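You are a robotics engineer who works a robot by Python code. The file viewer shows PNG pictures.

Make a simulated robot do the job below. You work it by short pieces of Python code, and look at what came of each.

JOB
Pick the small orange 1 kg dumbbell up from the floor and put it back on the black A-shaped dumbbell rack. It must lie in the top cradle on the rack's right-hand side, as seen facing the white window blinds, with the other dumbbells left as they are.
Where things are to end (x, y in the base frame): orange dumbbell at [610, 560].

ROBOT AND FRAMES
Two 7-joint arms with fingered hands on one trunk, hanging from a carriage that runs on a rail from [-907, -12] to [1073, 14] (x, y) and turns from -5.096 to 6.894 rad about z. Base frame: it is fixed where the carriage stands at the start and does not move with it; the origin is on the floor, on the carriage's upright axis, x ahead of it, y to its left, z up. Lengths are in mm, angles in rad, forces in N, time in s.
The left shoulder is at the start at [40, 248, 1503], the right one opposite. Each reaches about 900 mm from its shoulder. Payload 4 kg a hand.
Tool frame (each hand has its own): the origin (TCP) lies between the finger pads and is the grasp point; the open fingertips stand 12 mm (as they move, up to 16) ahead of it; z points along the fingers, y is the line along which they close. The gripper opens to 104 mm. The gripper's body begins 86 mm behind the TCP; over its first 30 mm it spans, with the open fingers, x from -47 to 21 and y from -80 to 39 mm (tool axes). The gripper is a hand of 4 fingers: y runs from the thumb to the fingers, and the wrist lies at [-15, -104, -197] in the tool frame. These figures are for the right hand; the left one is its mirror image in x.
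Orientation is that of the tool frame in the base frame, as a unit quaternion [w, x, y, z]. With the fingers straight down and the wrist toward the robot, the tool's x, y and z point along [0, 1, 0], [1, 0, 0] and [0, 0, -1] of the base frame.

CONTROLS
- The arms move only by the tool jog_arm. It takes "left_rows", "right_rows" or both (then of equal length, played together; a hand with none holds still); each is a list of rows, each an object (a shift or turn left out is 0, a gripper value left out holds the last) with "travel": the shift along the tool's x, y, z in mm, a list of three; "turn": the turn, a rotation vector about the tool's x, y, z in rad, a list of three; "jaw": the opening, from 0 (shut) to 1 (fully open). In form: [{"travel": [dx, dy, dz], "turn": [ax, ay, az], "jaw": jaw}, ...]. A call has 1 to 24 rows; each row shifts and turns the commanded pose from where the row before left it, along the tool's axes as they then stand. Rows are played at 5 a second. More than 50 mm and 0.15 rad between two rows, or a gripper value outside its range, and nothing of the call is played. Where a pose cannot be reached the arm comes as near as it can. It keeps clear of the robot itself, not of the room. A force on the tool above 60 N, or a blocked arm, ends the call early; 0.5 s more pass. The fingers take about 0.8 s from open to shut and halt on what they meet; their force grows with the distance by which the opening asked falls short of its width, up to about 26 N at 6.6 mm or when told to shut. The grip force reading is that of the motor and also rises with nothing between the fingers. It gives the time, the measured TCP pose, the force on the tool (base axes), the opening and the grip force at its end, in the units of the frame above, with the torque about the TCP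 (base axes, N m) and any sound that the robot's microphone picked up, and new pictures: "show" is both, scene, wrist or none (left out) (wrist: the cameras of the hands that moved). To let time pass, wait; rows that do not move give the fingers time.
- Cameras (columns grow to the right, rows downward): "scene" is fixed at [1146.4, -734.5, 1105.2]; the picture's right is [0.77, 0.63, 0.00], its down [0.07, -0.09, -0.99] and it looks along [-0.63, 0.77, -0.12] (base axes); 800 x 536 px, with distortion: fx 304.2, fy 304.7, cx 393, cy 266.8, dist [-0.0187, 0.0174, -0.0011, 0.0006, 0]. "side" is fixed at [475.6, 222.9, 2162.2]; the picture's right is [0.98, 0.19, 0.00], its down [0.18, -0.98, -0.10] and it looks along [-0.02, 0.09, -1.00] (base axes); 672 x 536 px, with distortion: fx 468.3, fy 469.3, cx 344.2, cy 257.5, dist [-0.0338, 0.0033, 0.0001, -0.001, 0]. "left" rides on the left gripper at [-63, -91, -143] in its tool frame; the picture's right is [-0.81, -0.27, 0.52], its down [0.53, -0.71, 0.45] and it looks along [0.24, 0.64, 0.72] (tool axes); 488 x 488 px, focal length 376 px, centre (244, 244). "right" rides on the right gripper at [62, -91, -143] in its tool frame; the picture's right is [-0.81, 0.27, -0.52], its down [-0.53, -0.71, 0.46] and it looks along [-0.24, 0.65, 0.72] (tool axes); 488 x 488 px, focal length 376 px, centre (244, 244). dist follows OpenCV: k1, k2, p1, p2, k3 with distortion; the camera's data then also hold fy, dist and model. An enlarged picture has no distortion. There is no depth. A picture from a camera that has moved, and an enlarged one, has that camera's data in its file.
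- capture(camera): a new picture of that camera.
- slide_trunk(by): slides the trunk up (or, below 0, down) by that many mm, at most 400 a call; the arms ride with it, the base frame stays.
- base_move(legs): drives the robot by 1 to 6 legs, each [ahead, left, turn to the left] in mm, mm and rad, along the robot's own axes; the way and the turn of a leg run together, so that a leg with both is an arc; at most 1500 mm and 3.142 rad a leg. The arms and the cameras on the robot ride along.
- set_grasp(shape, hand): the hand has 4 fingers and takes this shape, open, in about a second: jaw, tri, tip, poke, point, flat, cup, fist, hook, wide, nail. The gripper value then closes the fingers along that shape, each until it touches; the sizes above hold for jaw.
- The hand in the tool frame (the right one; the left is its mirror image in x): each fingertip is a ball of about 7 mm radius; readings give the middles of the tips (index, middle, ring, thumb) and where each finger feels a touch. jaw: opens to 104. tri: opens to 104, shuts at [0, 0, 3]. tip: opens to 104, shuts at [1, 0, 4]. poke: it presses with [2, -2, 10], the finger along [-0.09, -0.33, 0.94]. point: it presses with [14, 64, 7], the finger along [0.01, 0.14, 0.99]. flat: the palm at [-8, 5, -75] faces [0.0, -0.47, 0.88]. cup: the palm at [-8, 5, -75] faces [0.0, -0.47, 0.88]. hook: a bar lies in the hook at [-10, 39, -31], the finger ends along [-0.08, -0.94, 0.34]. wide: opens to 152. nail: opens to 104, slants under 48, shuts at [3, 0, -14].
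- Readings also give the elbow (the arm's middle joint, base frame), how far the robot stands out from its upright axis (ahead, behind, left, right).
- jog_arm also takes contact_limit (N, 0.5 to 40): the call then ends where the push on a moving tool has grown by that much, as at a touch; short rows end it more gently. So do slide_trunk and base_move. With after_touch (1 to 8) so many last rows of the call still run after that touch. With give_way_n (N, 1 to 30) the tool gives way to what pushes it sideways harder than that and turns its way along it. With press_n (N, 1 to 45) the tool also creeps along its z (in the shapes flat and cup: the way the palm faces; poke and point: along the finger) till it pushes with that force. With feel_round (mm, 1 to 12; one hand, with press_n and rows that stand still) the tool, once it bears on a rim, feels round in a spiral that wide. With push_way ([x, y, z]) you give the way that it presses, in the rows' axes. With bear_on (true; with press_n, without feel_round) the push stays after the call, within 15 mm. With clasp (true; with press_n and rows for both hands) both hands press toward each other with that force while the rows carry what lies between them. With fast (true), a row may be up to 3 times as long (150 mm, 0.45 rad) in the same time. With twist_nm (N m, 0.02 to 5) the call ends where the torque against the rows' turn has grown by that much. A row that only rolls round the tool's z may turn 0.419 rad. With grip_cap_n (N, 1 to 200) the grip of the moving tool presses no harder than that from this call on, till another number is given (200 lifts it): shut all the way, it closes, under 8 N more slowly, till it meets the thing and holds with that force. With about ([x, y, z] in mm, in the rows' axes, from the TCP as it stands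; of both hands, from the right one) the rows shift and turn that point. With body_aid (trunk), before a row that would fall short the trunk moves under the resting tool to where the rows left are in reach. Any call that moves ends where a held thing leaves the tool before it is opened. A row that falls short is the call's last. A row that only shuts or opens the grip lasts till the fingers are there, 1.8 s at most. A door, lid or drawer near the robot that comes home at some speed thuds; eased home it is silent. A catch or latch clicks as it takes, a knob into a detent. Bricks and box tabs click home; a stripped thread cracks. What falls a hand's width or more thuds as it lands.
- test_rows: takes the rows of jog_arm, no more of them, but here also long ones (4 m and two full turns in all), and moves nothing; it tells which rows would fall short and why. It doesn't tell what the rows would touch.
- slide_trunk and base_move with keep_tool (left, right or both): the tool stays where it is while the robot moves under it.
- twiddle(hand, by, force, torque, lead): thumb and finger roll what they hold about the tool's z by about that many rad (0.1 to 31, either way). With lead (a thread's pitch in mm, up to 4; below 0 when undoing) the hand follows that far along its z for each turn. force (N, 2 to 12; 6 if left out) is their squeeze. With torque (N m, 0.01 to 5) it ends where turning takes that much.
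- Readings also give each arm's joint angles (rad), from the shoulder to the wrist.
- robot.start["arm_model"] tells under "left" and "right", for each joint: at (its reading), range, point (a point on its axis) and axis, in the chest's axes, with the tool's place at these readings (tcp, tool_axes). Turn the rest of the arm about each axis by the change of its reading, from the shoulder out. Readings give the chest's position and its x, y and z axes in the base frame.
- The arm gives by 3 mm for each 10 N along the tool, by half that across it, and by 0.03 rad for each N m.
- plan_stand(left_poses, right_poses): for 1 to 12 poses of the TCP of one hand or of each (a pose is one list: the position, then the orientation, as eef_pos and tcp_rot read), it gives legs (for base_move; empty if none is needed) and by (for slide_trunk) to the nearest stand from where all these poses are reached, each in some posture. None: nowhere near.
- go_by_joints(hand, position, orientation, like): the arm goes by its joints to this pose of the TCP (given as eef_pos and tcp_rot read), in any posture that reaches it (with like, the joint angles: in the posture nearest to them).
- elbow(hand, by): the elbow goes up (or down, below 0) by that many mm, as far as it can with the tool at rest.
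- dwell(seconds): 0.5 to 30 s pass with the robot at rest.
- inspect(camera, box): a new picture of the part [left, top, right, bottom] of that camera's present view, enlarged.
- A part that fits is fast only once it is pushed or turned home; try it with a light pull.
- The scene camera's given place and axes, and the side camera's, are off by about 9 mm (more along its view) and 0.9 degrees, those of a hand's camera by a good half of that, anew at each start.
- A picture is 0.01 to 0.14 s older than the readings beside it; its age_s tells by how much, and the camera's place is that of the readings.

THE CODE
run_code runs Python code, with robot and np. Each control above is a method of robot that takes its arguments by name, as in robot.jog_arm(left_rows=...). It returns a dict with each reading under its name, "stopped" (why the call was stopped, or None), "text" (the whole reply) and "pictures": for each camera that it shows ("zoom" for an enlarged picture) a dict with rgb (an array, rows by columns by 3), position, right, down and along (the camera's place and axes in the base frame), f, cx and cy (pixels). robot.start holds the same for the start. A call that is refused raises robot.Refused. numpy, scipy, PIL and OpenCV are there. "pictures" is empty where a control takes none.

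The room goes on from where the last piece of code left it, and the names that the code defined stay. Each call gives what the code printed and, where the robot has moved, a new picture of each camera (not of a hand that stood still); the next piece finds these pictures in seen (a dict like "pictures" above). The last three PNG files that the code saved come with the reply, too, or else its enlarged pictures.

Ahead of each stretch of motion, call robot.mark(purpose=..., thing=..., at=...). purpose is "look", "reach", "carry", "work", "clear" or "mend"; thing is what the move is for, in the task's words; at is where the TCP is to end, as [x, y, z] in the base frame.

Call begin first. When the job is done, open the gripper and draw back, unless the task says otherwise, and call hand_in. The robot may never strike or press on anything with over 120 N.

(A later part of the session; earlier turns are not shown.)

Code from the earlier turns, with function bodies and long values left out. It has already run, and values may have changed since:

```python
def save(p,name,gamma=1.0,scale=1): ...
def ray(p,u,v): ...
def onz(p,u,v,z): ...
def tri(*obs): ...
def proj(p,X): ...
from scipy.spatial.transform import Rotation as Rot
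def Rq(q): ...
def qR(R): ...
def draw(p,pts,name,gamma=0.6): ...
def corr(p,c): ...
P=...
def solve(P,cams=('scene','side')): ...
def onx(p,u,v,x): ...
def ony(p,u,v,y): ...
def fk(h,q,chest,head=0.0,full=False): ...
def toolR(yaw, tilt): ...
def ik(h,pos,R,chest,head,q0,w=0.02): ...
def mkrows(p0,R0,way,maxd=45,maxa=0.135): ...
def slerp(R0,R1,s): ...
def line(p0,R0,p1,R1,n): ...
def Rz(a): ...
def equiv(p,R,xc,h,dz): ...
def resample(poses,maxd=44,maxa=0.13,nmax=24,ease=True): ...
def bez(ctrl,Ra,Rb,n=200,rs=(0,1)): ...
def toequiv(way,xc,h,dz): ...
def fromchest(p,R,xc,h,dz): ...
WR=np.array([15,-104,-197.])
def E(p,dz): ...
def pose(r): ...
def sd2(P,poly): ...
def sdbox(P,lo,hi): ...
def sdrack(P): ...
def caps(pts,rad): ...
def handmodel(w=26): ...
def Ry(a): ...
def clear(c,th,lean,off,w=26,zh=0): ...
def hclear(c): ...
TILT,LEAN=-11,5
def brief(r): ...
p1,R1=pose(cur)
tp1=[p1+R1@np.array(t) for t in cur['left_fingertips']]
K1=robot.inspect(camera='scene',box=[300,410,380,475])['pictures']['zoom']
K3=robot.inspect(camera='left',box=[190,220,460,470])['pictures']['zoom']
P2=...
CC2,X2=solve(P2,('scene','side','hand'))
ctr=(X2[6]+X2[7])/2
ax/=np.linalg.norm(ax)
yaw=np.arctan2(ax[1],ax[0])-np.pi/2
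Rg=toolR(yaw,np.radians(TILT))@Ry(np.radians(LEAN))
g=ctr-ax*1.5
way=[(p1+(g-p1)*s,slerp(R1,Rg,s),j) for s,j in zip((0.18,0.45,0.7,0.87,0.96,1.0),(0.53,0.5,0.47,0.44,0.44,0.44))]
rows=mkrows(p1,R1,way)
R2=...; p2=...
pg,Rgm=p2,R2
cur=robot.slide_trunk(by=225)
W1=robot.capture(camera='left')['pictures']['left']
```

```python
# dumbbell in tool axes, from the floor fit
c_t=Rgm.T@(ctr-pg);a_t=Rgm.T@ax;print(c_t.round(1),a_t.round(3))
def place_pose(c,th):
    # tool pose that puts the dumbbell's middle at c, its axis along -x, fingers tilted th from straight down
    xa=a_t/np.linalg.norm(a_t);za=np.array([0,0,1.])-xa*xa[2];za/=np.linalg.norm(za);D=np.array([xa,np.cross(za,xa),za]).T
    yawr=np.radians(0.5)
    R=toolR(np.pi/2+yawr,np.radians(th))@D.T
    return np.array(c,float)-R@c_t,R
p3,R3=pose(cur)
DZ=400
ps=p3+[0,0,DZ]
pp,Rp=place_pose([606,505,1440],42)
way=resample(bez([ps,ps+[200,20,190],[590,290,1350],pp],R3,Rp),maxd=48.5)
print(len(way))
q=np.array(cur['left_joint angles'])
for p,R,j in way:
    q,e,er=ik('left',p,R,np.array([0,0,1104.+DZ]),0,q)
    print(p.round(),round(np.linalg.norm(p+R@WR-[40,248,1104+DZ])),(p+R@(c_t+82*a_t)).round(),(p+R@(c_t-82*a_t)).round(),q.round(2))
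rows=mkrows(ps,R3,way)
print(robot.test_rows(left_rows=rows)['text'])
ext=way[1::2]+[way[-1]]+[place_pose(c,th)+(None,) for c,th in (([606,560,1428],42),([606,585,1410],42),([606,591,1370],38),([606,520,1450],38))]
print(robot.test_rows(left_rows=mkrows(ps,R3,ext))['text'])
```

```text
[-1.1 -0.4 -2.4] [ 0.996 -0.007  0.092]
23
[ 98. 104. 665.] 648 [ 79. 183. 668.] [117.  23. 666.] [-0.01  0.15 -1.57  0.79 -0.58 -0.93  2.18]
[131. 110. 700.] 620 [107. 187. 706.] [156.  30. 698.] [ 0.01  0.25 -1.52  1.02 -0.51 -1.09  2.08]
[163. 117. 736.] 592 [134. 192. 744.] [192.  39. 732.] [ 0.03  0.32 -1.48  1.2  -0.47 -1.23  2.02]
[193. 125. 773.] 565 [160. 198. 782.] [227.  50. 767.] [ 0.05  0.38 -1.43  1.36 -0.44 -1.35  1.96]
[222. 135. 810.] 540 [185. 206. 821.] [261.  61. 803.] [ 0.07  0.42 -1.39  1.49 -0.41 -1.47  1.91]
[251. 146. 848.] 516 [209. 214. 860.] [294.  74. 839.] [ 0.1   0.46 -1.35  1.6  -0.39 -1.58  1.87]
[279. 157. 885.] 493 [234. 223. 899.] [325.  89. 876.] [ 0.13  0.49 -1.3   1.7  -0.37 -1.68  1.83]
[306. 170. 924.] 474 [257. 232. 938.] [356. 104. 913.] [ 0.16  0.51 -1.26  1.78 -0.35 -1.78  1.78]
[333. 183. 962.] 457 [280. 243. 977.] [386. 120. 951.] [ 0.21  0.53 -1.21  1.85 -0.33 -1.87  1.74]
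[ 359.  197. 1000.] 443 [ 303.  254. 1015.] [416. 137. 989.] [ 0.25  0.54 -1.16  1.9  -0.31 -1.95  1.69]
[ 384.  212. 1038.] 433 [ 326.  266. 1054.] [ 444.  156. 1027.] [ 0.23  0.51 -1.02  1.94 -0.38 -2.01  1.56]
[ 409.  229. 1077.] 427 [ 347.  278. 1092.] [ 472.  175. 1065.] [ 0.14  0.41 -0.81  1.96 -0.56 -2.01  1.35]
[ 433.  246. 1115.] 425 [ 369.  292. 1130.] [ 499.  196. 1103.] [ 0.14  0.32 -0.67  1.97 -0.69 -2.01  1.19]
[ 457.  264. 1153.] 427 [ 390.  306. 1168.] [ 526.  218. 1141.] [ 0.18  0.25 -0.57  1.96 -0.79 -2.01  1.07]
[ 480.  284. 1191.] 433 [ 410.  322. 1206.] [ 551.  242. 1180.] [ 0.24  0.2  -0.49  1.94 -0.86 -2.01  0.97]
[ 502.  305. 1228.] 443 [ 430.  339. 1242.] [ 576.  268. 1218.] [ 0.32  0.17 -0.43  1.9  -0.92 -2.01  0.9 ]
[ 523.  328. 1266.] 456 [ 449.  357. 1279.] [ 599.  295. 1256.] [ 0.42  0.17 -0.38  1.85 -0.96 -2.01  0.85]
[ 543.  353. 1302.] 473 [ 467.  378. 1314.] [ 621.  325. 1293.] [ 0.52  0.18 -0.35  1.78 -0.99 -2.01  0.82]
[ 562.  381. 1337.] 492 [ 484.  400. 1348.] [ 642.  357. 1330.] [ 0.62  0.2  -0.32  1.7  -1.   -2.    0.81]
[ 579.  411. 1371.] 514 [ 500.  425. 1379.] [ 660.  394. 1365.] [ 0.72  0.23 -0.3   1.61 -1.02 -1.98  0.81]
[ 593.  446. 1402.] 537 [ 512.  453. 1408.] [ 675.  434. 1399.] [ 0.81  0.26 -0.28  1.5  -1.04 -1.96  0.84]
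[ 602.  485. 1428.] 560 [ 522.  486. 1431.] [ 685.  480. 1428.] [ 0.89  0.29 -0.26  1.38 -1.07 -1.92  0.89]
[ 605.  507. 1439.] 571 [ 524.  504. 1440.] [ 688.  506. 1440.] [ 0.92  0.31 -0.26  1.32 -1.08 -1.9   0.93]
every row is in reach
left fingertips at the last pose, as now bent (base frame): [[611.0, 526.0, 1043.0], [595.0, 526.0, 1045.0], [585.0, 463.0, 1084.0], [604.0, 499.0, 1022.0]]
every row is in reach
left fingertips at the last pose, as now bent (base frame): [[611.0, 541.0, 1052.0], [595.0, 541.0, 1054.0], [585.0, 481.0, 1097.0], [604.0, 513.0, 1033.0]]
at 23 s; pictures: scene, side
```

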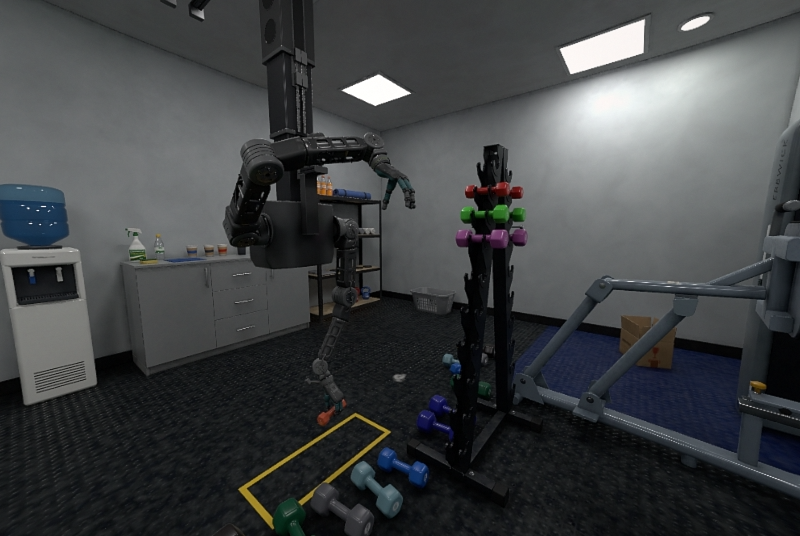

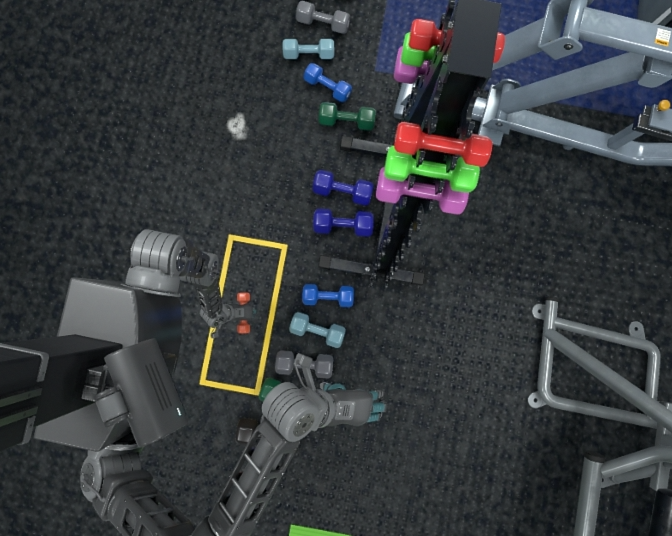

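```python
xa=a_t/np.linalg.norm(a_t);za=np.array([0,0,1.])-xa*xa[2];za/=np.linalg.norm(za);D=np.array([xa,np.cross(za,xa),za]).T
Rd0=R3@D;yaw0=np.arctan2(-Rd0[0,0],Rd0[1,0]);tilt0=np.arcsin(Rd0[2,1]);print(np.degrees([yaw0,tilt0]))
def carry(ps,TH):
    pp,Rp=place_pose([606,505,1440],TH)
    dense=bez([ps,ps+[200,20,190],[590,290,1350],pp],R3,Rp);out=[]
    for i,(p,_) in enumerate(dense):
        t=i/(len(dense)-1)
        u=np.sin(min(t/0.65,1)*np.pi/2);v=t**1.3
        out.append((p,toolR(yaw0+(np.radians(90.5)-yaw0)*v,tilt0+(np.radians(TH)-tilt0)*u)@D.T))
    return resample(out,maxd=48.5,maxa=0.14)
way=carry(ps,48);print(len(way))
q=np.array(cur['left_joint angles']);Q=[]
for p,R,j in way:
    q,e,er=ik('left',p,R,np.array([0,0,1104.+DZ]),0,q);Q.append(q)
print(np.array(Q)[::2].round(2))
rows=mkrows(ps,R3,way)
t=robot.test_rows(left_rows=rows);print(t['text'])
print(max(np.linalg.norm(r['travel']) for r in rows),max(np.linalg.norm(r['turn']) for r in rows))
assert len(rows)<=24 and t['text'].startswith('every row')
robot.mark(purpose='carry',thing='orange dumbbell',at=[605,591,1377])
cur=robot.slide_trunk(by=DZ);brief(cur)
assert cur['stopped'] is None and cur['left_ft_force'][2]<-7
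p4,R4=pose(cur)
rows=mkrows(p4,R4,carry(p4,48))
cur=robot.jog_arm(left_rows=rows);brief(cur)
```

```text
[ 11.35054514 -10.99197824]
23
[[-0.02  0.14 -1.6   0.75 -0.65 -0.94  2.25]
 [-0.    0.29 -1.56  1.1  -0.75 -1.26  2.23]
 [ 0.03  0.38 -1.52  1.33 -0.82 -1.5   2.17]
 [ 0.07  0.45 -1.47  1.53 -0.87 -1.7   2.08]
 [ 0.14  0.51 -1.4   1.69 -0.89 -1.85  1.96]
 [ 0.23  0.55 -1.32  1.83 -0.9  -1.96  1.83]
 [ 0.27  0.57 -1.15  1.92 -0.92 -2.01  1.64]
 [ 0.32  0.55 -0.94  1.96 -0.94 -2.01  1.43]
 [ 0.43  0.5  -0.75  1.92 -0.93 -2.01  1.23]
 [ 0.59  0.46 -0.61  1.8  -0.92 -2.01  1.09]
 [ 0.8   0.46 -0.53  1.57 -0.92 -2.    1.02]
 [ 0.95  0.46 -0.49  1.33 -0.94 -1.99  1.03]]
every row is in reach
left fingertips at the last pose, as now bent (base frame): [[611.0, 525.0, 1045.0], [595.0, 525.0, 1047.0], [585.0, 458.0, 1079.0], [604.0, 500.0, 1021.0]]
48.498270909623585 0.13495485215097044
stopped None
time 28.3
left_eef_pos [81.3, 101.3, 647.5]
left_tcp_rot [-0.095, 0.636, 0.764, -0.046]
left_ft_force [-0.7, 0.3, -9.5]
left_torque [0.03, 0.0, 0.02]
left_width 17.9
left_finger_force 26.0
left_fingertips [[-10.5, 15.5, 3.8], [10.8, 16.3, 3.7], [24.9, -3.4, -65.8], [0.3, -17.2, 1.7]]
left_joint angles [-0.023, 0.079, -1.604, 0.623, -0.623, -0.838, 2.255]
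left_elbow [31.7, 243.2, 1177.6]
trunk travel left (down, up) [-625.0, 138.0]
chest position [-0.0, -0.3, 1504.7]
['left_touch: [[-10.0, 11.5, 3.0], [10.7, 11.9, 2.3], -, [-0.4, -14.3, 2.1]]']
stopped None
time 34.5
left_eef_pos [604.4, 511.4, 1437.1]
left_tcp_rot [-0.047, -0.021, 0.913, 0.405]
left_ft_force [1.0, 0.2, -9.8]
left_torque [0.07, 0.05, -0.01]
left_width 16.6
left_finger_force 26.3
left_fingertips [[-8.4, 12.0, 3.5], [8.8, 12.9, 2.1], [24.9, -3.4, -65.8], [-1.0, -21.1, 2.7]]
left_joint angles [0.869, 0.218, -0.138, 1.321, -1.3, -1.766, 0.913]
left_elbow [301.8, 314.7, 1323.4]
trunk travel left (down, up) [-625.0, 138.0]
chest position [-1.1, -1.2, 1502.3]
['left_touch: [[-7.4, 7.2, 2.0], [7.7, 8.0, 0.8], -, [-0.6, -16.5, -0.3]]', "left joints allow a turn about the tool's z of: [3.491, -0.873]"]
at 35 s; pictures: scene, right, left, side
```

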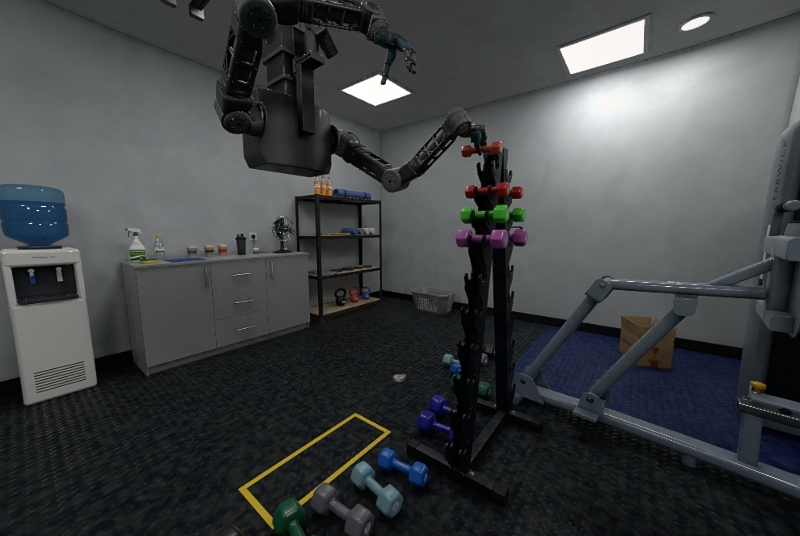

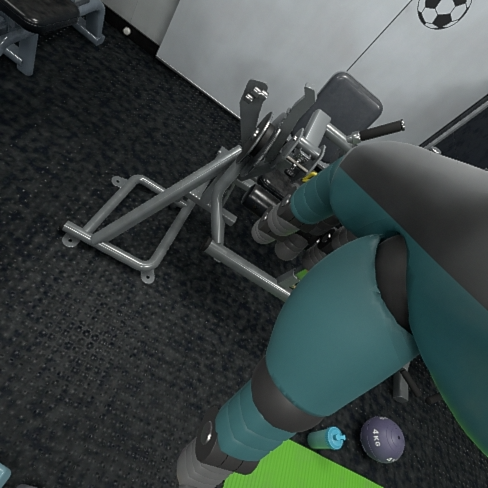

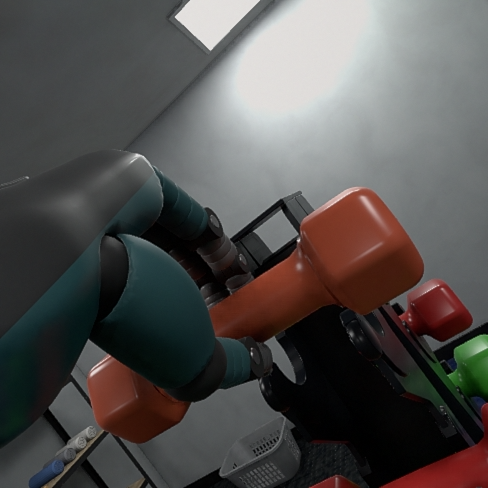

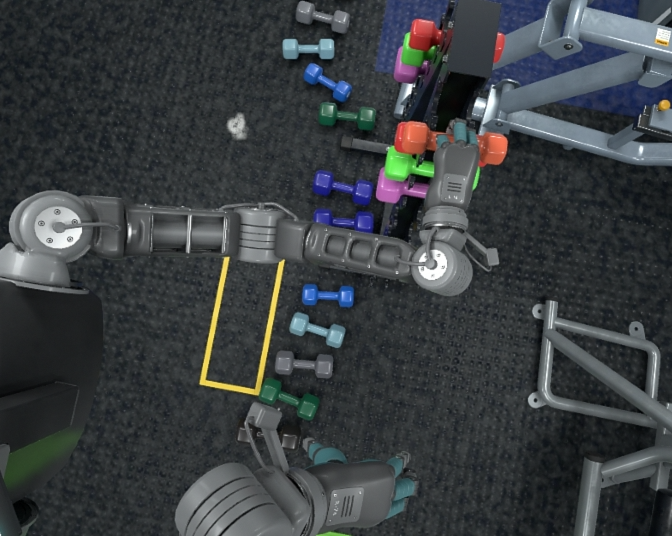

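```python
p5,R5=pose(cur)
tp5=[p5+R5@np.array(t) for t in cur['left_fingertips']]
N1=robot.inspect(camera='scene',box=[448,118,528,183])['pictures']['zoom']
N2=robot.inspect(camera='side',box=[390,70,520,190])['pictures']['zoom']
N3=robot.inspect(camera='left',box=[70,150,450,470])['pictures']['zoom']
hd=[p5+R5@(c_t+s*63.5*a_t) for s in(1,-1)]
N1c=corr(N1,CC2['scene']);N2c=corr(N2,CC2['side']);N3c=corr(N3,CC2['hand']*0)
draw(N1c,tp5+hd,'N1.png',0.55);draw(N2c,tp5+hd,'N2.png',0.6);draw(N3c,tp5+hd+[X2[8],X2[9],X2[10],X2[11]],'N3.png',0.5)
print(hd)
```

```text
N1.png 0 372.1 251.9
N1.png 1 339.0 251.1
N1.png 2 271.9 156.7
N1.png 3 337.9 293.6
N1.png 4 231.7 278.3
N1.png 5 473.1 237.9
N2.png 0 360.0 280.6
N2.png 1 314.9 274.1
N2.png 2 282.1 405.8
N2.png 3 315.1 359.5
N2.png 4 161.3 287.5
N2.png 5 505.1 345.8
N3.png 0 237.5 229.6
N3.png 1 199.1 248.8
N3.png 2 29.5 241.4
N3.png 3 247.1 316.0
N3.png 4 103.7 343.7
N3.png 5 372.3 157.0
N3.png 6 183.3 184.9
N3.png 7 276.5 108.8
N3.png 8 248.4 327.4
N3.png 9 361.0 255.6
[array([ 542.26254245,  508.64899643, 1438.44084327]), array([ 669.25180521,  510.27565875, 1438.15603701])]
at 35 s; pictures: N1.png, N2.png, N3.png
```

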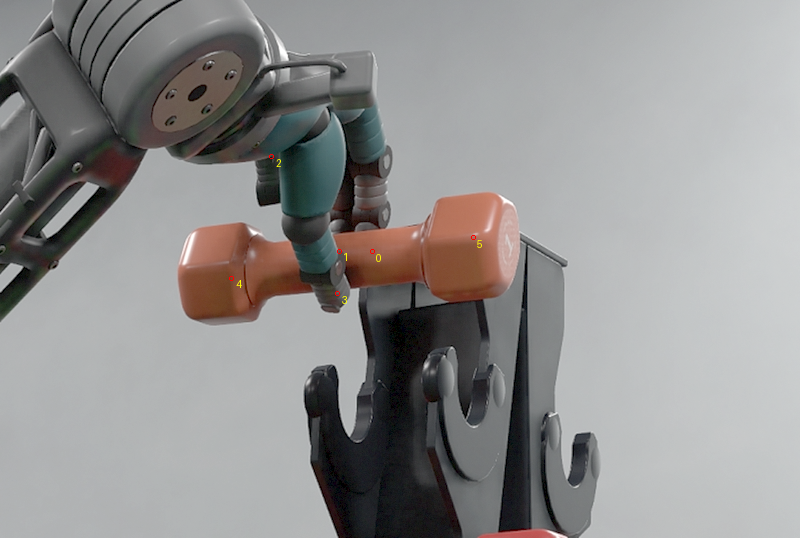

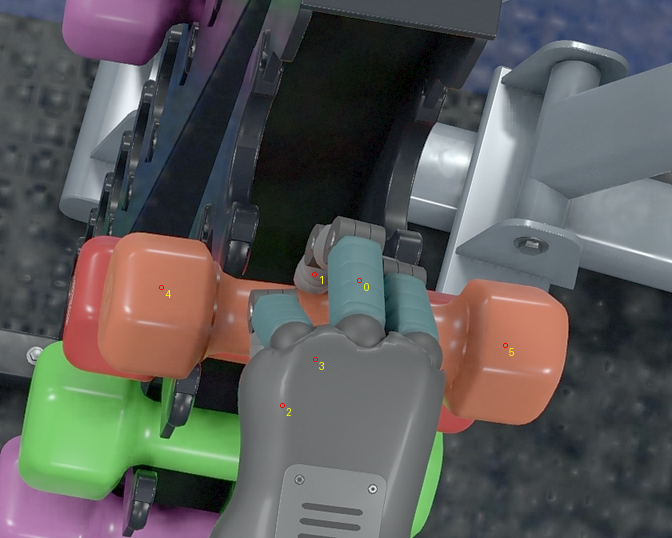

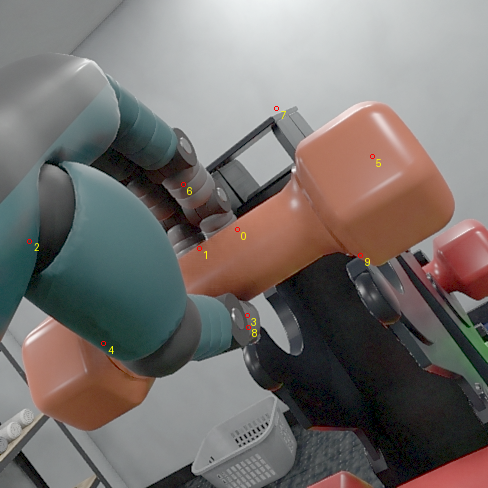

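```python
hA,eA=tri((N1c,226,273.5),(N2c,157.5,305));hB,eB=tri((N1c,470.5,247.5),(N2c,506.5,352))
print(hA,eA,hB,eB,np.linalg.norm(hA-hB))
hA3=tri((N1c,226,273.5),(N2c,157.5,305),(N3c,92,365));hB3=tri((N1c,470.5,247.5),(N2c,506.5,352),(N3c,375,184));print(hA3,hB3)
print('tips now',tri((N1c,324,366),(N2c,245,213)),tri((N1c,444,347),(N2c,407,240)))
print('cap',tri((N1c,568,262),(N2c,499,38))[0], 'was', X2[9], proj(N2c,X2[9]),proj(N2c,X2[10]),proj(N2c,X2[11]),proj(N1c,X2[10]),proj(N1c,X2[11]))
c2=(hA+hB)/2;a2=(hA-hB)/np.linalg.norm(hA-hB)
print('centre',c2,'axis',a2.round(3),'tool',(R5.T@(c2-p5)).round(1),(R5.T@a2).round(3),'before',c_t.round(1),a_t.round(3))
def ontoolx(p,u,v,x):
    o,d=ray(p,u,v);o=R5.T@(o-p5);d=R5.T@d;return (o+d*(x-o[0])/d[0]).round(1)
for nme,uv,x in (('ring pip',(276,305),28),('mid pip',(358,236),3),('mid dip',(328,245),7),('idx pip',(403,277),-14),('mid mcp',(360,330),8),('idx mcp',(420,348),-13)):
    o,d=ray(N2c,*uv);print(nme,[ (R5.T@(onz(N2c,*uv,z)-p5)).round() for z in (1460,1480,1500,1520)])
print('idx pip',tri((N1c,374,162),(N2c,403,277)),R5.T@(tri((N1c,374,162),(N2c,403,277))[0]-p5))
print('idx dip',ontoolx(N1c,371,213,-10),'mid dip',ontoolx(N1c,343,218,8),'ring low',ontoolx(N1c,268,190,27),'th ip',tri((N1c,324,270),(N3c,232,315)))
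W2=robot.capture(camera='left')['pictures']['left']
V=robot.inspect(camera='scene',box=[466,125,498,160])['pictures']['zoom'];save(V,'V.png',0.45)
```

```text
[ 542.2  501.6 1439.5] [0.3, 0.3] [ 669.9  509.2 1433.9] [1.3, 1.3] 128.04846738637673
(array([ 541.8,  500.5, 1437.8]), [1.9, 1.6, 3.0]) (array([ 668.3,  509.1, 1432.7]), [0.9, 3.2, 3.9])
tips now (array([ 572.3,  559.5, 1398.3]), [0.2, 0.2]) (array([ 636.3,  560.4, 1399.1]), [0.6, 0.6])
cap [ 661.2  628.1 1444.2] was [ 639.20456908  605.42749665 1474.58056928] [495.42037858  37.49260588] [243.21560008 213.40427099] [408.56394795 241.14829323] [323.86484182 366.25384468] [443.30947406 348.33503942]
centre [ 606.05  505.4  1436.7 ] axis [-0.997 -0.059  0.044] tool [-1.2 -4.3 -4.3] [ 1.    -0.007  0.03 ] before [-1.1 -0.4 -2.4] [ 0.996 -0.007  0.092]
ring pip [array([ 25.,  10., -20.]), array([ 30.,  20., -39.]), array([ 35.,  29., -58.]), array([ 40.,  39., -77.])]
mid pip [array([-1., 31., -0.]), array([  4.,  40., -20.]), array([ 10.,  49., -39.]), array([ 15.,  58., -59.])]
mid dip [array([ 9., 27., -3.]), array([ 14.,  36., -23.]), array([ 19.,  45., -42.]), array([ 25.,  54., -61.])]
idx pip [array([-19.,  23., -11.]), array([-12.,  32., -30.]), array([ -6.,  41., -49.]), array([ -0.,  50., -68.])]
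mid mcp [array([ -5.,   8., -26.]), array([  1.,  18., -45.]), array([  6.,  27., -63.]), array([ 12.,  37., -82.])]
idx mcp [array([-27.,   6., -30.]), array([-20.,  16., -49.]), array([-14.,  25., -67.]), array([ -8.,  35., -86.])]
idx pip (array([ 618.4,  509.6, 1483.3]), [0.9, 0.9]) [-10.60996397  33.03719812 -33.61029909]
idx dip [-10.   16.5 -15.9] mid dip [ 8.  24.2 -9.2] ring low [ 27.  -11.2 -52.9] th ip (array([ 607.7,  481.7, 1427.2]), [2.2, 2.2])
at 35 s; pictures: V.png
```

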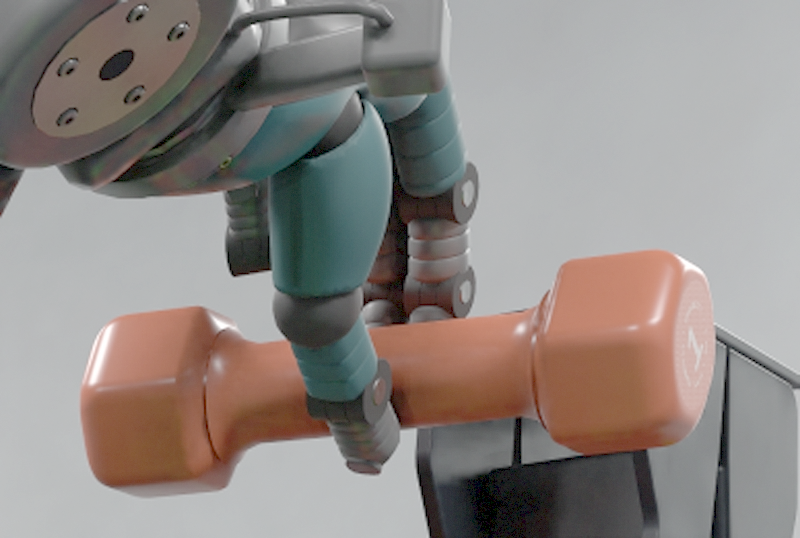

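```python
c_t=R5.T@(c2-p5);a_t=R5.T@a2
def handmodel2(op=0):
    return {'ring':caps([(25,-3.4,-66),(27,-9,-50),(30,17,-38),(33,30,-78)],[8,9.5,10,10]),
    'idx':caps([(-8.6,12+op,3.5),(-10,17+op,-15),(-11,33+op*.5,-34),(-13,31,-80)],[7.5,9.5,10,11]),
    'mid':caps([(8.8,13+op,2.5),(9,26+op,-10),(10,46+op*.5,-36),(12,34,-85)],[7.5,9.5,10,11]),
    'th':caps([(-1,-21-op*.5,2.7),(-1,-28-op*.5,-19),(-3,-33,-54),(-8,-31,-100)],[8,10.5,12,16])}
def clear2(c,th,op=0):
    p,R=place_pose(c,th)
    return {k:round(float((sdrack(p+P_@R.T)-r).min()),1) for k,(P_,r) in handmodel2(op).items()}
for x in (605,607):
  for c in [(591.5,1376),(591,1385),(590,1395),(587,1405),(582,1414),(573,1422)]:
    c=np.array([x,*c]);print(c,round(hclear(c),1),[(th,min(clear2(c,th).values())) for th in (32,36,40,44,48,52)])
for th in (36,40,44,48): print(th,clear2([606,591.5,1376],th),clear2([606,591.5,1376],th,op=14))
# heads: inner faces against the hooks' outer faces
print('inner faces',onz(N2c,215,312,1438).round(1),onz(N2c,447,343,1435).round(1),'fillet start',onz(N2c,232,315,1438).round(1),onz(N2c,435,341,1435).round(1))
Vc=corr(V,CC2['scene'])
for uv in [(215,335),(215,470),(245,340),(245,447),(537,305),(537,425),(510,313),(510,418)]:
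    o,d=ray(Vc,*uv);n=np.cross(a2,d);n/=np.linalg.norm(n);A_=np.c_[a2,-d,n];s=np.linalg.solve(A_,o-c2);print(uv,round(s[0],1),round(s[2],1))
```

```text
[ 605.   591.5 1376. ] -0.0 [(32, 5.1), (36, 3.1), (40, 1.3), (44, -0.8), (48, -3.0), (52, -4.6)]
[ 605  591 1385] 8.3 [(32, 3.6), (36, 5.6), (40, 6.2), (44, 6.8), (48, 5.9), (52, 3.7)]
[ 605  590 1395] 9.8 [(32, -1.5), (36, 1.0), (40, 3.6), (44, 6.2), (48, 7.9), (52, 8.3)]
[ 605  587 1405] 9.8 [(32, -6.8), (36, -3.8), (40, -2.6), (44, -0.5), (48, 0.8), (52, 3.6)]
[ 605  582 1414] 11.5 [(32, -8.7), (36, -7.5), (40, -5.8), (44, -2.0), (48, 2.0), (52, 5.5)]
[ 605  573 1422] 12.9 [(32, -4.7), (36, -0.9), (40, 2.9), (44, 6.2), (48, 9.4), (52, 12.4)]
[ 607.   591.5 1376. ] -0.0 [(32, 3.1), (36, 3.5), (40, 1.7), (44, -0.3), (48, -2.3), (52, -3.7)]
[ 607  591 1385] 8.3 [(32, 3.2), (36, 3.6), (40, 4.3), (44, 5.0), (48, 6.2), (52, 4.0)]
[ 607  590 1395] 9.8 [(32, -1.5), (36, 1.0), (40, 3.6), (44, 5.6), (48, 6.9), (52, 8.3)]
[ 607  587 1405] 9.8 [(32, -6.8), (36, -3.8), (40, -2.6), (44, -0.5), (48, 0.8), (52, 3.6)]
[ 607  582 1414] 11.5 [(32, -8.7), (36, -7.5), (40, -5.8), (44, -2.0), (48, 2.0), (52, 5.5)]
[ 607  573 1422] 12.9 [(32, -4.7), (36, -0.9), (40, 2.9), (44, 6.2), (48, 9.4), (52, 12.4)]
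36 {'ring': 3.3, 'idx': 5.2, 'mid': 8.4, 'th': 11.8} {'ring': 3.3, 'idx': 3.9, 'mid': 8.3, 'th': 12.0}
40 {'ring': 1.4, 'idx': 6.6, 'mid': 8.6, 'th': 11.8} {'ring': 1.4, 'idx': 4.5, 'mid': 8.5, 'th': 12.0}
44 {'ring': -0.6, 'idx': 7.8, 'mid': 8.8, 'th': 11.8} {'ring': -0.6, 'idx': 5.2, 'mid': 8.6, 'th': 12.0}
48 {'ring': -2.7, 'idx': 9.3, 'mid': 8.8, 'th': 11.8} {'ring': -2.7, 'idx': 5.9, 'mid': 8.8, 'th': 12.1}
inner faces [ 563.1  503.3 1438. ] [ 649.   508.6 1435. ] fillet start [ 569.4  503.4 1438. ] [ 644.5  508.6 1435. ]
(215, 335) 50.1 -15.7
(215, 470) 50.7 19.6
(245, 340) 41.5 -13.5
(245, 447) 41.9 14.4
(537, 305) -39.7 -13.7
(537, 425) -39.8 16.4
(510, 313) -32.4 -12.5
(510, 418) -32.5 13.9
at 35 s; pictures: none, as the robot has not moved
```

```python
path1=[([605.5,523,1435],50),([605,548,1430],52),([605,568,1423],54),([605,580,1415],55),([605,586,1406],55)]
path2=[([605,589,1398],51),([605,590.5,1390],45),([605,591.5,1383],39),([605,591.5,1379],36),([605,591.5,1376],35),([605,591.5,1373.5],35),([605,591.5,1371],35)]
for c,th in path1+path2: print(c,th,round(hclear(np.array(c)),1),clear2(c,th))
w1=[place_pose(c,th)+(None,) for c,th in path1];w2=[place_pose(c,th)+(None,) for c,th in path2]
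t=robot.test_rows(left_rows=mkrows(p5,R5,w1+w2));print(t['text'])
assert t['text'].startswith('every row')
robot.mark(purpose='carry',thing='orange dumbbell',at=[float(v) for v in w2[-3][0].round()])
cur=robot.jog_arm(left_rows=mkrows(p5,R5,w1));brief(cur)
p6,R6=pose(cur);print('err',(p6-w1[-1][0]).round(1),Rot.from_matrix(R6@w1[-1][1].T).as_rotvec().round(3))
O1=robot.inspect(camera='scene',box=[458,128,528,185])['pictures']['zoom']
O2=robot.inspect(camera='side',box=[400,45,520,165])['pictures']['zoom']
O1c=corr(O1,CC2['scene']);O2c=corr(O2,CC2['side'])
hd=[p6+R6@(c_t+s*64*a_t) for s in(1,-1)];tp6=[p6+R6@np.array(t) for t in cur['left_fingertips']]
draw(O1c,tp6+hd,'O1.png',0.5);draw(O2c,tp6+hd,'O2.png',0.6);print(hd)
```

```text
[605.5, 523, 1435] 50 36.3 {'ring': 78.5, 'idx': 43.6, 'mid': 45.0, 'th': 40.6}
[605, 548, 1430] 52 20.2 {'ring': 60.3, 'idx': 35.6, 'mid': 34.8, 'th': 25.3}
[605, 568, 1423] 54 12.2 {'ring': 42.6, 'idx': 19.6, 'mid': 18.3, 'th': 20.0}
[605, 580, 1415] 55 11.1 {'ring': 30.7, 'idx': 14.2, 'mid': 9.8, 'th': 16.8}
[605, 586, 1406] 55 9.4 {'ring': 23.5, 'idx': 12.6, 'mid': 6.6, 'th': 15.0}
[605, 589, 1398] 51 9.6 {'ring': 17.3, 'idx': 10.1, 'mid': 6.8, 'th': 14.1}
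[605, 590.5, 1390] 45 9.2 {'ring': 12.0, 'idx': 7.3, 'mid': 7.8, 'th': 13.6}
[605, 591.5, 1383] 39 6.9 {'ring': 8.7, 'idx': 6.1, 'mid': 7.5, 'th': 13.3}
[605, 591.5, 1379] 36 2.9 {'ring': 6.1, 'idx': 5.9, 'mid': 7.4, 'th': 13.0}
[605, 591.5, 1376] 35 -0.0 {'ring': 3.6, 'idx': 5.7, 'mid': 7.3, 'th': 12.8}
[605, 591.5, 1373.5] 35 -2.5 {'ring': 1.1, 'idx': 6.2, 'mid': 7.3, 'th': 12.7}
[605, 591.5, 1371] 35 -4.9 {'ring': -1.3, 'idx': 6.8, 'mid': 7.3, 'th': 12.6}
every row is in reach
left fingertips at the last pose, as now bent (base frame): [[610.0, 610.0, 1374.0], [594.0, 610.0, 1376.0], [580.0, 557.0, 1422.0], [603.0, 583.0, 1355.0]]
stopped None
time 36.0
left_eef_pos [604.4, 592.8, 1406.5]
left_tcp_rot [-0.018, -0.009, 0.887, 0.461]
left_ft_force [0.0, -0.3, -10.8]
left_torque [0.03, 0.03, 0.0]
left_width 16.0
left_finger_force 26.0
left_fingertips [[-8.7, 12.2, 2.6], [10.7, 13.3, 2.8], [24.9, -3.4, -65.8], [-0.1, -21.2, 3.3]]
left_joint angles [0.752, 0.349, -0.087, 1.307, -1.257, -1.574, 1.07]
left_elbow [270.1, 354.9, 1299.5]
trunk travel left (down, up) [-625.0, 138.0]
chest position [-1.1, -1.2, 1502.3]
['left_touch: [[-9.7, 7.6, 1.7], [9.7, 7.7, 1.0], -, [0.1, -18.8, 0.1]]', "left joints allow a turn about the tool's z of: [3.491, -1.047]"]
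err [ 0.8  0.8 -0.6] [-0.001  0.001  0.004]
O1.png 0 388.5 289.7
O1.png 1 348.6 293.0
O1.png 2 269.0 212.4
O1.png 3 352.5 346.6
O1.png 4 229.7 325.6
O1.png 5 498.1 287.3
O2.png 0 353.9 220.6
O2.png 1 304.7 209.8
O2.png 2 261.1 343.0
O2.png 3 306.7 293.1
O2.png 4 159.1 238.4
O2.png 5 487.0 293.4
[array([ 541.78581495,  586.01751806, 1405.46916979]), array([ 669.77579998,  587.6153029 , 1405.36516434])]
at 36 s; pictures: scene, left, side, O1.png, O2.png
```

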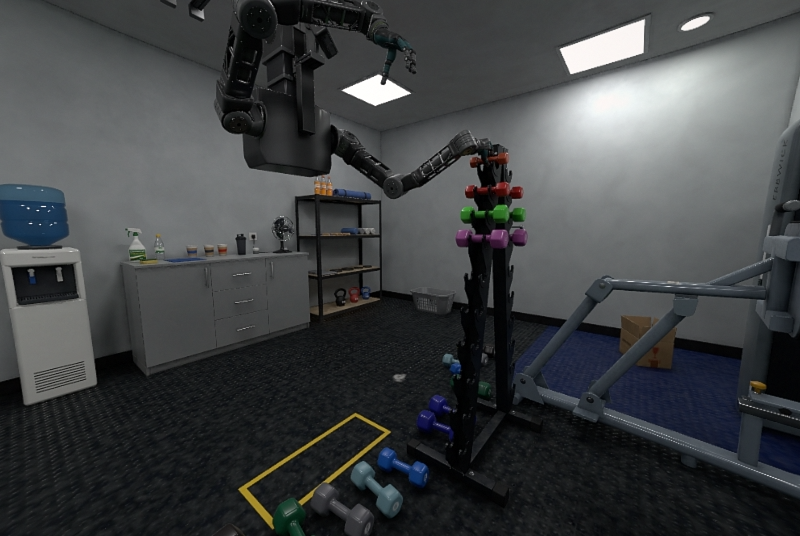

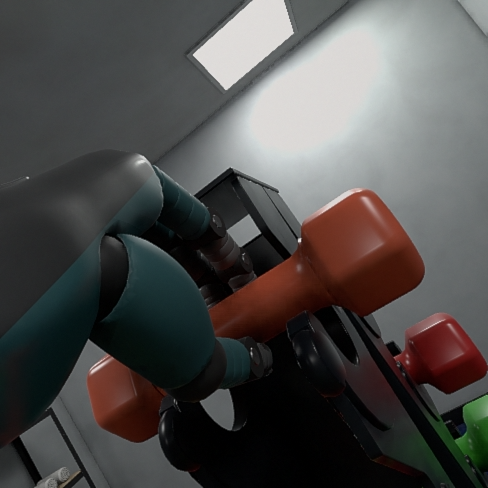

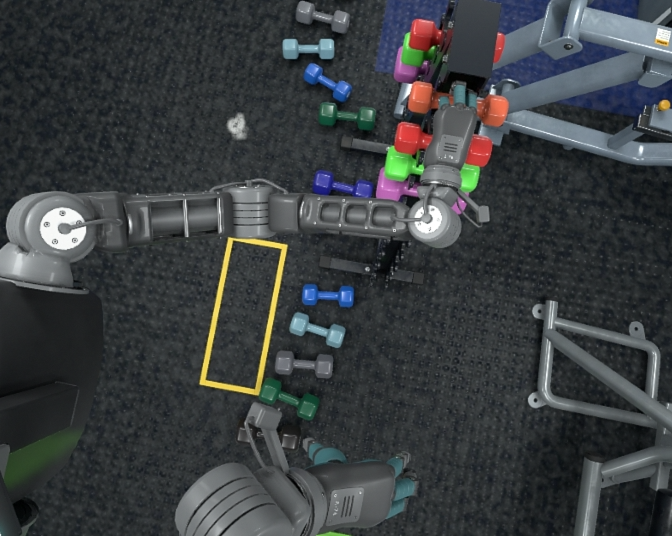

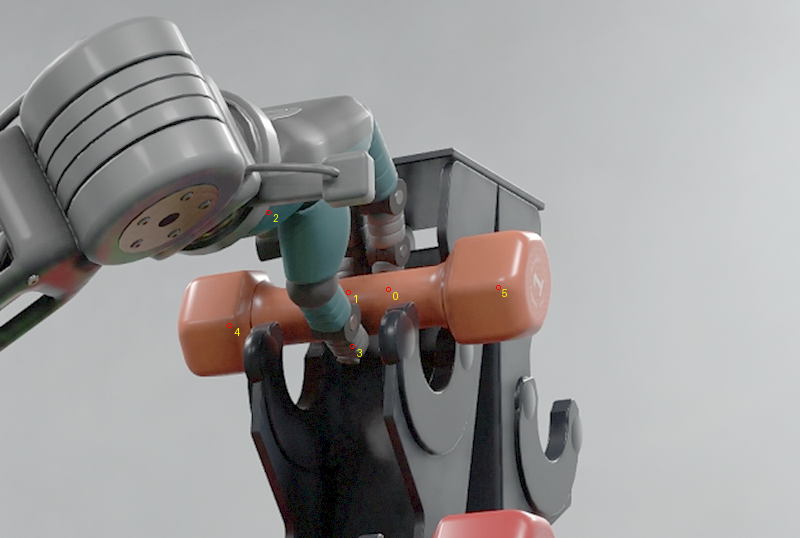

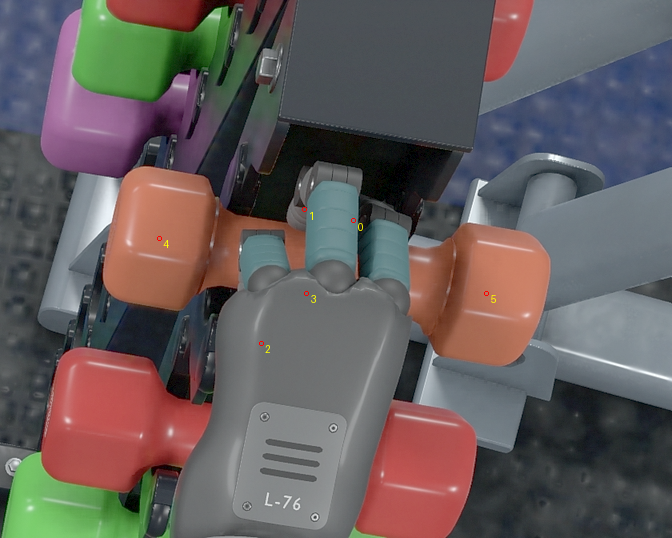

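```python
path2=[([604.7,589,1398],51),([604.7,590.5,1390],45),([604.7,591.5,1383],39),([604.7,591.5,1379],36),([604.7,591.5,1376.5],35),([604.7,591.5,1374.5],35),([604.7,591.5,1372.5],35),([604.7,591.5,1371],35)]
w2=[place_pose(c,th)+(None,) for c,th in path2]
cur=robot.jog_arm(left_rows=mkrows(p6,R6,w2),contact_limit=6);brief(cur)
p7,R7=pose(cur);print('centre',p7+R7@c_t)
U1=robot.inspect(camera='scene',box=[458,133,528,190])['pictures']['zoom']
U2=robot.inspect(camera='side',box=[400,45,520,165])['pictures']['zoom']
U1c=corr(U1,CC2['scene']);U2c=corr(U2,CC2['side'])
hd=[np.array([604.7+s*64,591.5+s*0.5,1376]) for s in(-1,1)];tp7=[p7+R7@np.array(t) for t in cur['left_fingertips']]
draw(U1c,tp7+hd,'U1.png',0.5);draw(U2c,tp7+hd,'U2.png',0.6)
```

```text
stopped stopped in row 8 (left hand): the force on the tool changed by as much as was asked; the commanded pose now lies on the row's line, as far along as the tool got
time 38.7
left_eef_pos [601.3, 595.5, 1373.9]
left_tcp_rot [-0.015, -0.003, 0.954, 0.301]
left_ft_force [-0.7, 1.1, -7.7]
left_torque [0.03, 0.01, -0.04]
left_width 15.0
left_finger_force 25.6
left_fingertips [[-8.6, 14.6, 3.2], [7.8, 13.6, 4.1], [24.9, -3.4, -65.8], [-0.4, -19.0, 2.5]]
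left_joint angles [0.813, 0.283, 0.073, 1.312, -1.068, -1.627, 0.955]
left_elbow [286.1, 340.8, 1311.1]
trunk travel left (down, up) [-624.0, 139.0]
chest position [-1.0, -1.2, 1502.2]
['left_touch: [[-7.8, 10.0, 2.3], [8.1, 10.1, 2.6], -, [0.1, -15.2, 0.7]]', "left joints allow a turn about the tool's z of: [3.142, -1.047]", "stopped in row 8 (left hand): the force on the tool changed by as much as was asked; the commanded pose now lies on the row's line, as far along as the tool got"]
centre [ 602.62706743  589.49460477 1374.92792032]
U1.png 0 385.0 323.6
U1.png 1 350.8 329.7
U1.png 2 276.7 209.3
U1.png 3 343.0 357.6
U1.png 4 230.1 343.5
U1.png 5 496.4 309.0
U2.png 0 326.3 241.5
U2.png 1 285.0 236.5
U2.png 2 250.4 310.6
U2.png 3 284.0 322.8
U2.png 4 146.6 258.2
U2.png 5 462.4 312.6
at 39 s; pictures: scene, left, side, U1.png, U2.png
```

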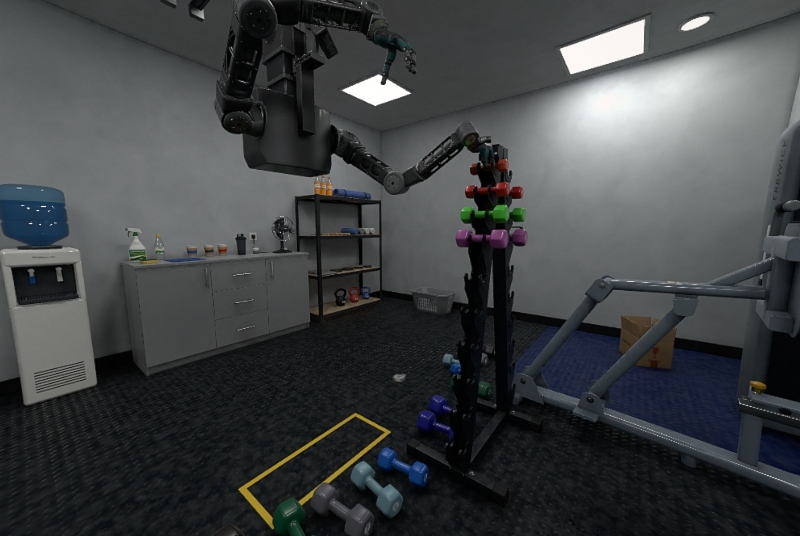

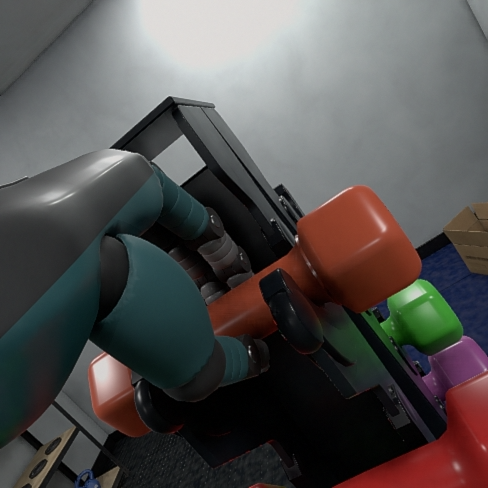

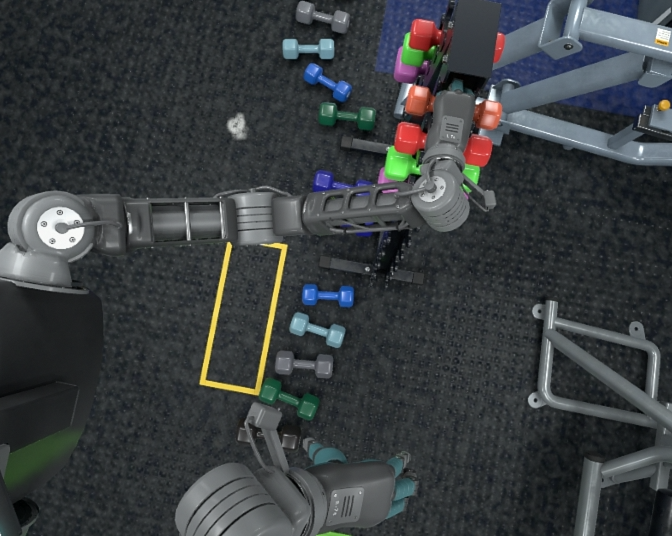

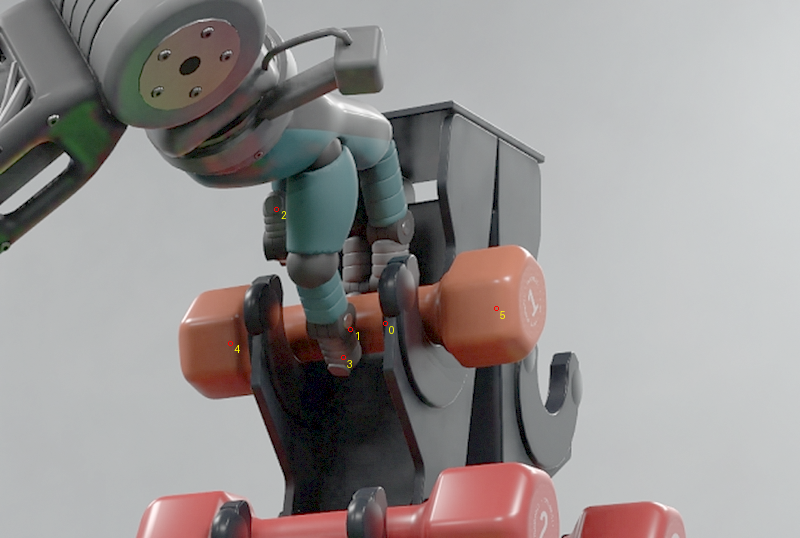

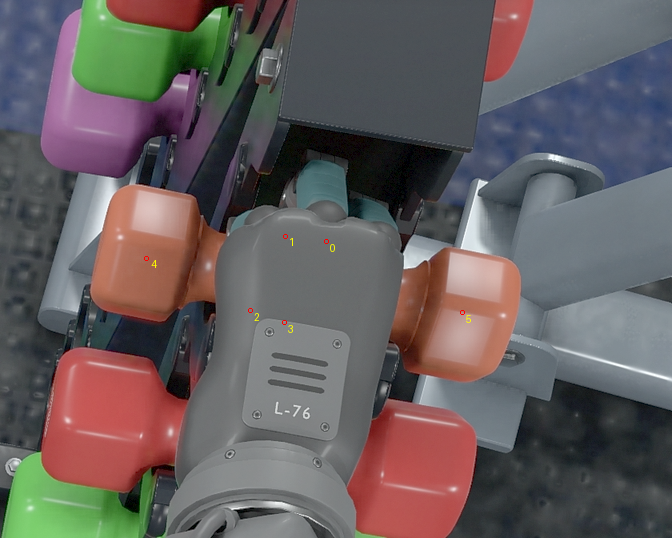

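```python
def handmodel3():
    return {'ring':caps([(25,-3.4,-66),(27,-9,-50),(30,17,-38),(33,30,-78)],[8,9.5,10,10]),
    'idx':caps([(-9,28,3.5),(-10,31,-15),(-11,37,-37),(-13,31,-80)],[7.5,9.5,10,11]),
    'mid':caps([(9,28,3.5),(9.5,39,-12),(10,52,-40),(12,34,-85)],[7.5,9.5,10,11]),
    'th':caps([(0,-29,2.7),(-1,-32,-20),(-3,-35,-54),(-8,-31,-100)],[8,10.5,12,16])}
def sddb(P_):
    d=P_-np.array([604,591.5,1376]);r=np.hypot(d[:,1],d[:,2]);ax_=np.abs(d[:,0])
    return np.minimum(r-13,np.hypot(np.maximum(44-ax_,0),np.maximum(r-26,0)))
def clear3(p,R):
    return {k:(round(float((sdrack(p+P_@R.T)-r).min()),1),round(float((sddb(p+P_@R.T)-r).min()),1)) for k,(P_,r) in handmodel3().items()}
outp=[((0,0,0),0),((0.5,-6,7),2),((1,-18,17),6),((1,-40,29),10),((0,-72,40),12),((-3,-112,48),12),((-7,-148,53),12),((-9,-165,55),12)]
wo=[(p7+np.array(d),Rot.from_euler('x',np.radians(a)).as_matrix()@R7,None) for d,a in outp]
for i in range(len(wo)-1):
    for s in (0,0.5):
        p=wo[i][0]*(1-s)+wo[i+1][0]*s;R=slerp(wo[i][1],wo[i+1][1],s);print(p.round(),R[:,2].round(2),clear3(p,R))
print(robot.test_rows(left_rows=mkrows(p7,R7,wo[1:]))['text'])
```

```text
[ 601.  596. 1374.] [-0.03  0.57 -0.82] {'ring': (2.7, 8.6), 'idx': (8.1, 9.9), 'mid': (5.0, 10.5), 'th': (15.1, 6.1)}
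[ 602.  592. 1377.] [-0.03  0.59 -0.81] {'ring': (6.0, 11.8), 'idx': (8.4, 9.3), 'mid': (5.5, 9.3), 'th': (15.4, 6.5)}
[ 602.  590. 1381.] [-0.03  0.6  -0.8 ] {'ring': (9.4, 15.3), 'idx': (8.7, 8.9), 'mid': (6.0, 8.9), 'th': (15.6, 6.8)}
[ 602.  584. 1386.] [-0.03  0.63 -0.78] {'ring': (14.6, 21.3), 'idx': (11.3, 8.9), 'mid': (6.3, 9.1), 'th': (15.9, 9.7)}
[ 602.  578. 1391.] [-0.03  0.66 -0.75] {'ring': (20.2, 28.0), 'idx': (14.4, 11.4), 'mid': (7.7, 11.7), 'th': (16.4, 13.7)}
[ 602.  566. 1397.] [-0.03  0.68 -0.73] {'ring': (28.5, 38.4), 'idx': (20.9, 16.8), 'mid': (13.2, 17.2), 'th': (17.0, 23.4)}
[ 602.  556. 1403.] [-0.03  0.71 -0.71] {'ring': (37.4, 49.6), 'idx': (26.2, 25.6), 'mid': (22.8, 26.1), 'th': (19.0, 33.8)}
[ 602.  540. 1408.] [-0.03  0.72 -0.69] {'ring': (49.3, 64.1), 'idx': (27.0, 37.7), 'mid': (24.4, 38.2), 'th': (27.5, 49.9)}
[ 601.  524. 1414.] [-0.03  0.73 -0.68] {'ring': (63.5, 79.4), 'idx': (34.1, 51.9), 'mid': (31.7, 49.5), 'th': (40.4, 65.6)}
[ 600.  504. 1418.] [-0.03  0.73 -0.68] {'ring': (80.0, 97.0), 'idx': (46.1, 66.9), 'mid': (43.3, 63.3), 'th': (58.3, 82.6)}
[ 598.  484. 1422.] [-0.03  0.73 -0.68] {'ring': (97.3, 115.3), 'idx': (61.7, 83.3), 'mid': (58.9, 79.3), 'th': (77.4, 100.8)}
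[ 596.  466. 1424.] [-0.03  0.73 -0.68] {'ring': (113.1, 131.6), 'idx': (76.4, 98.9), 'mid': (73.3, 94.2), 'th': (94.7, 117.3)}
[ 594.  448. 1427.] [-0.03  0.73 -0.68] {'ring': (129.5, 148.3), 'idx': (91.6, 114.6), 'mid': (88.9, 110.0), 'th': (112.3, 134.3)}
[ 593.  439. 1428.] [-0.03  0.73 -0.68] {'ring': (137.3, 156.2), 'idx': (98.8, 121.8), 'mid': (96.6, 117.5), 'th': (120.7, 142.4)}
every row is in reach
left fingertips at the last pose, as now bent (base frame): [[601.0, 445.0, 1437.0], [585.0, 445.0, 1437.0], [570.0, 381.0, 1472.0], [593.0, 422.0, 1414.0]]
at 39 s; pictures: scene, side
```

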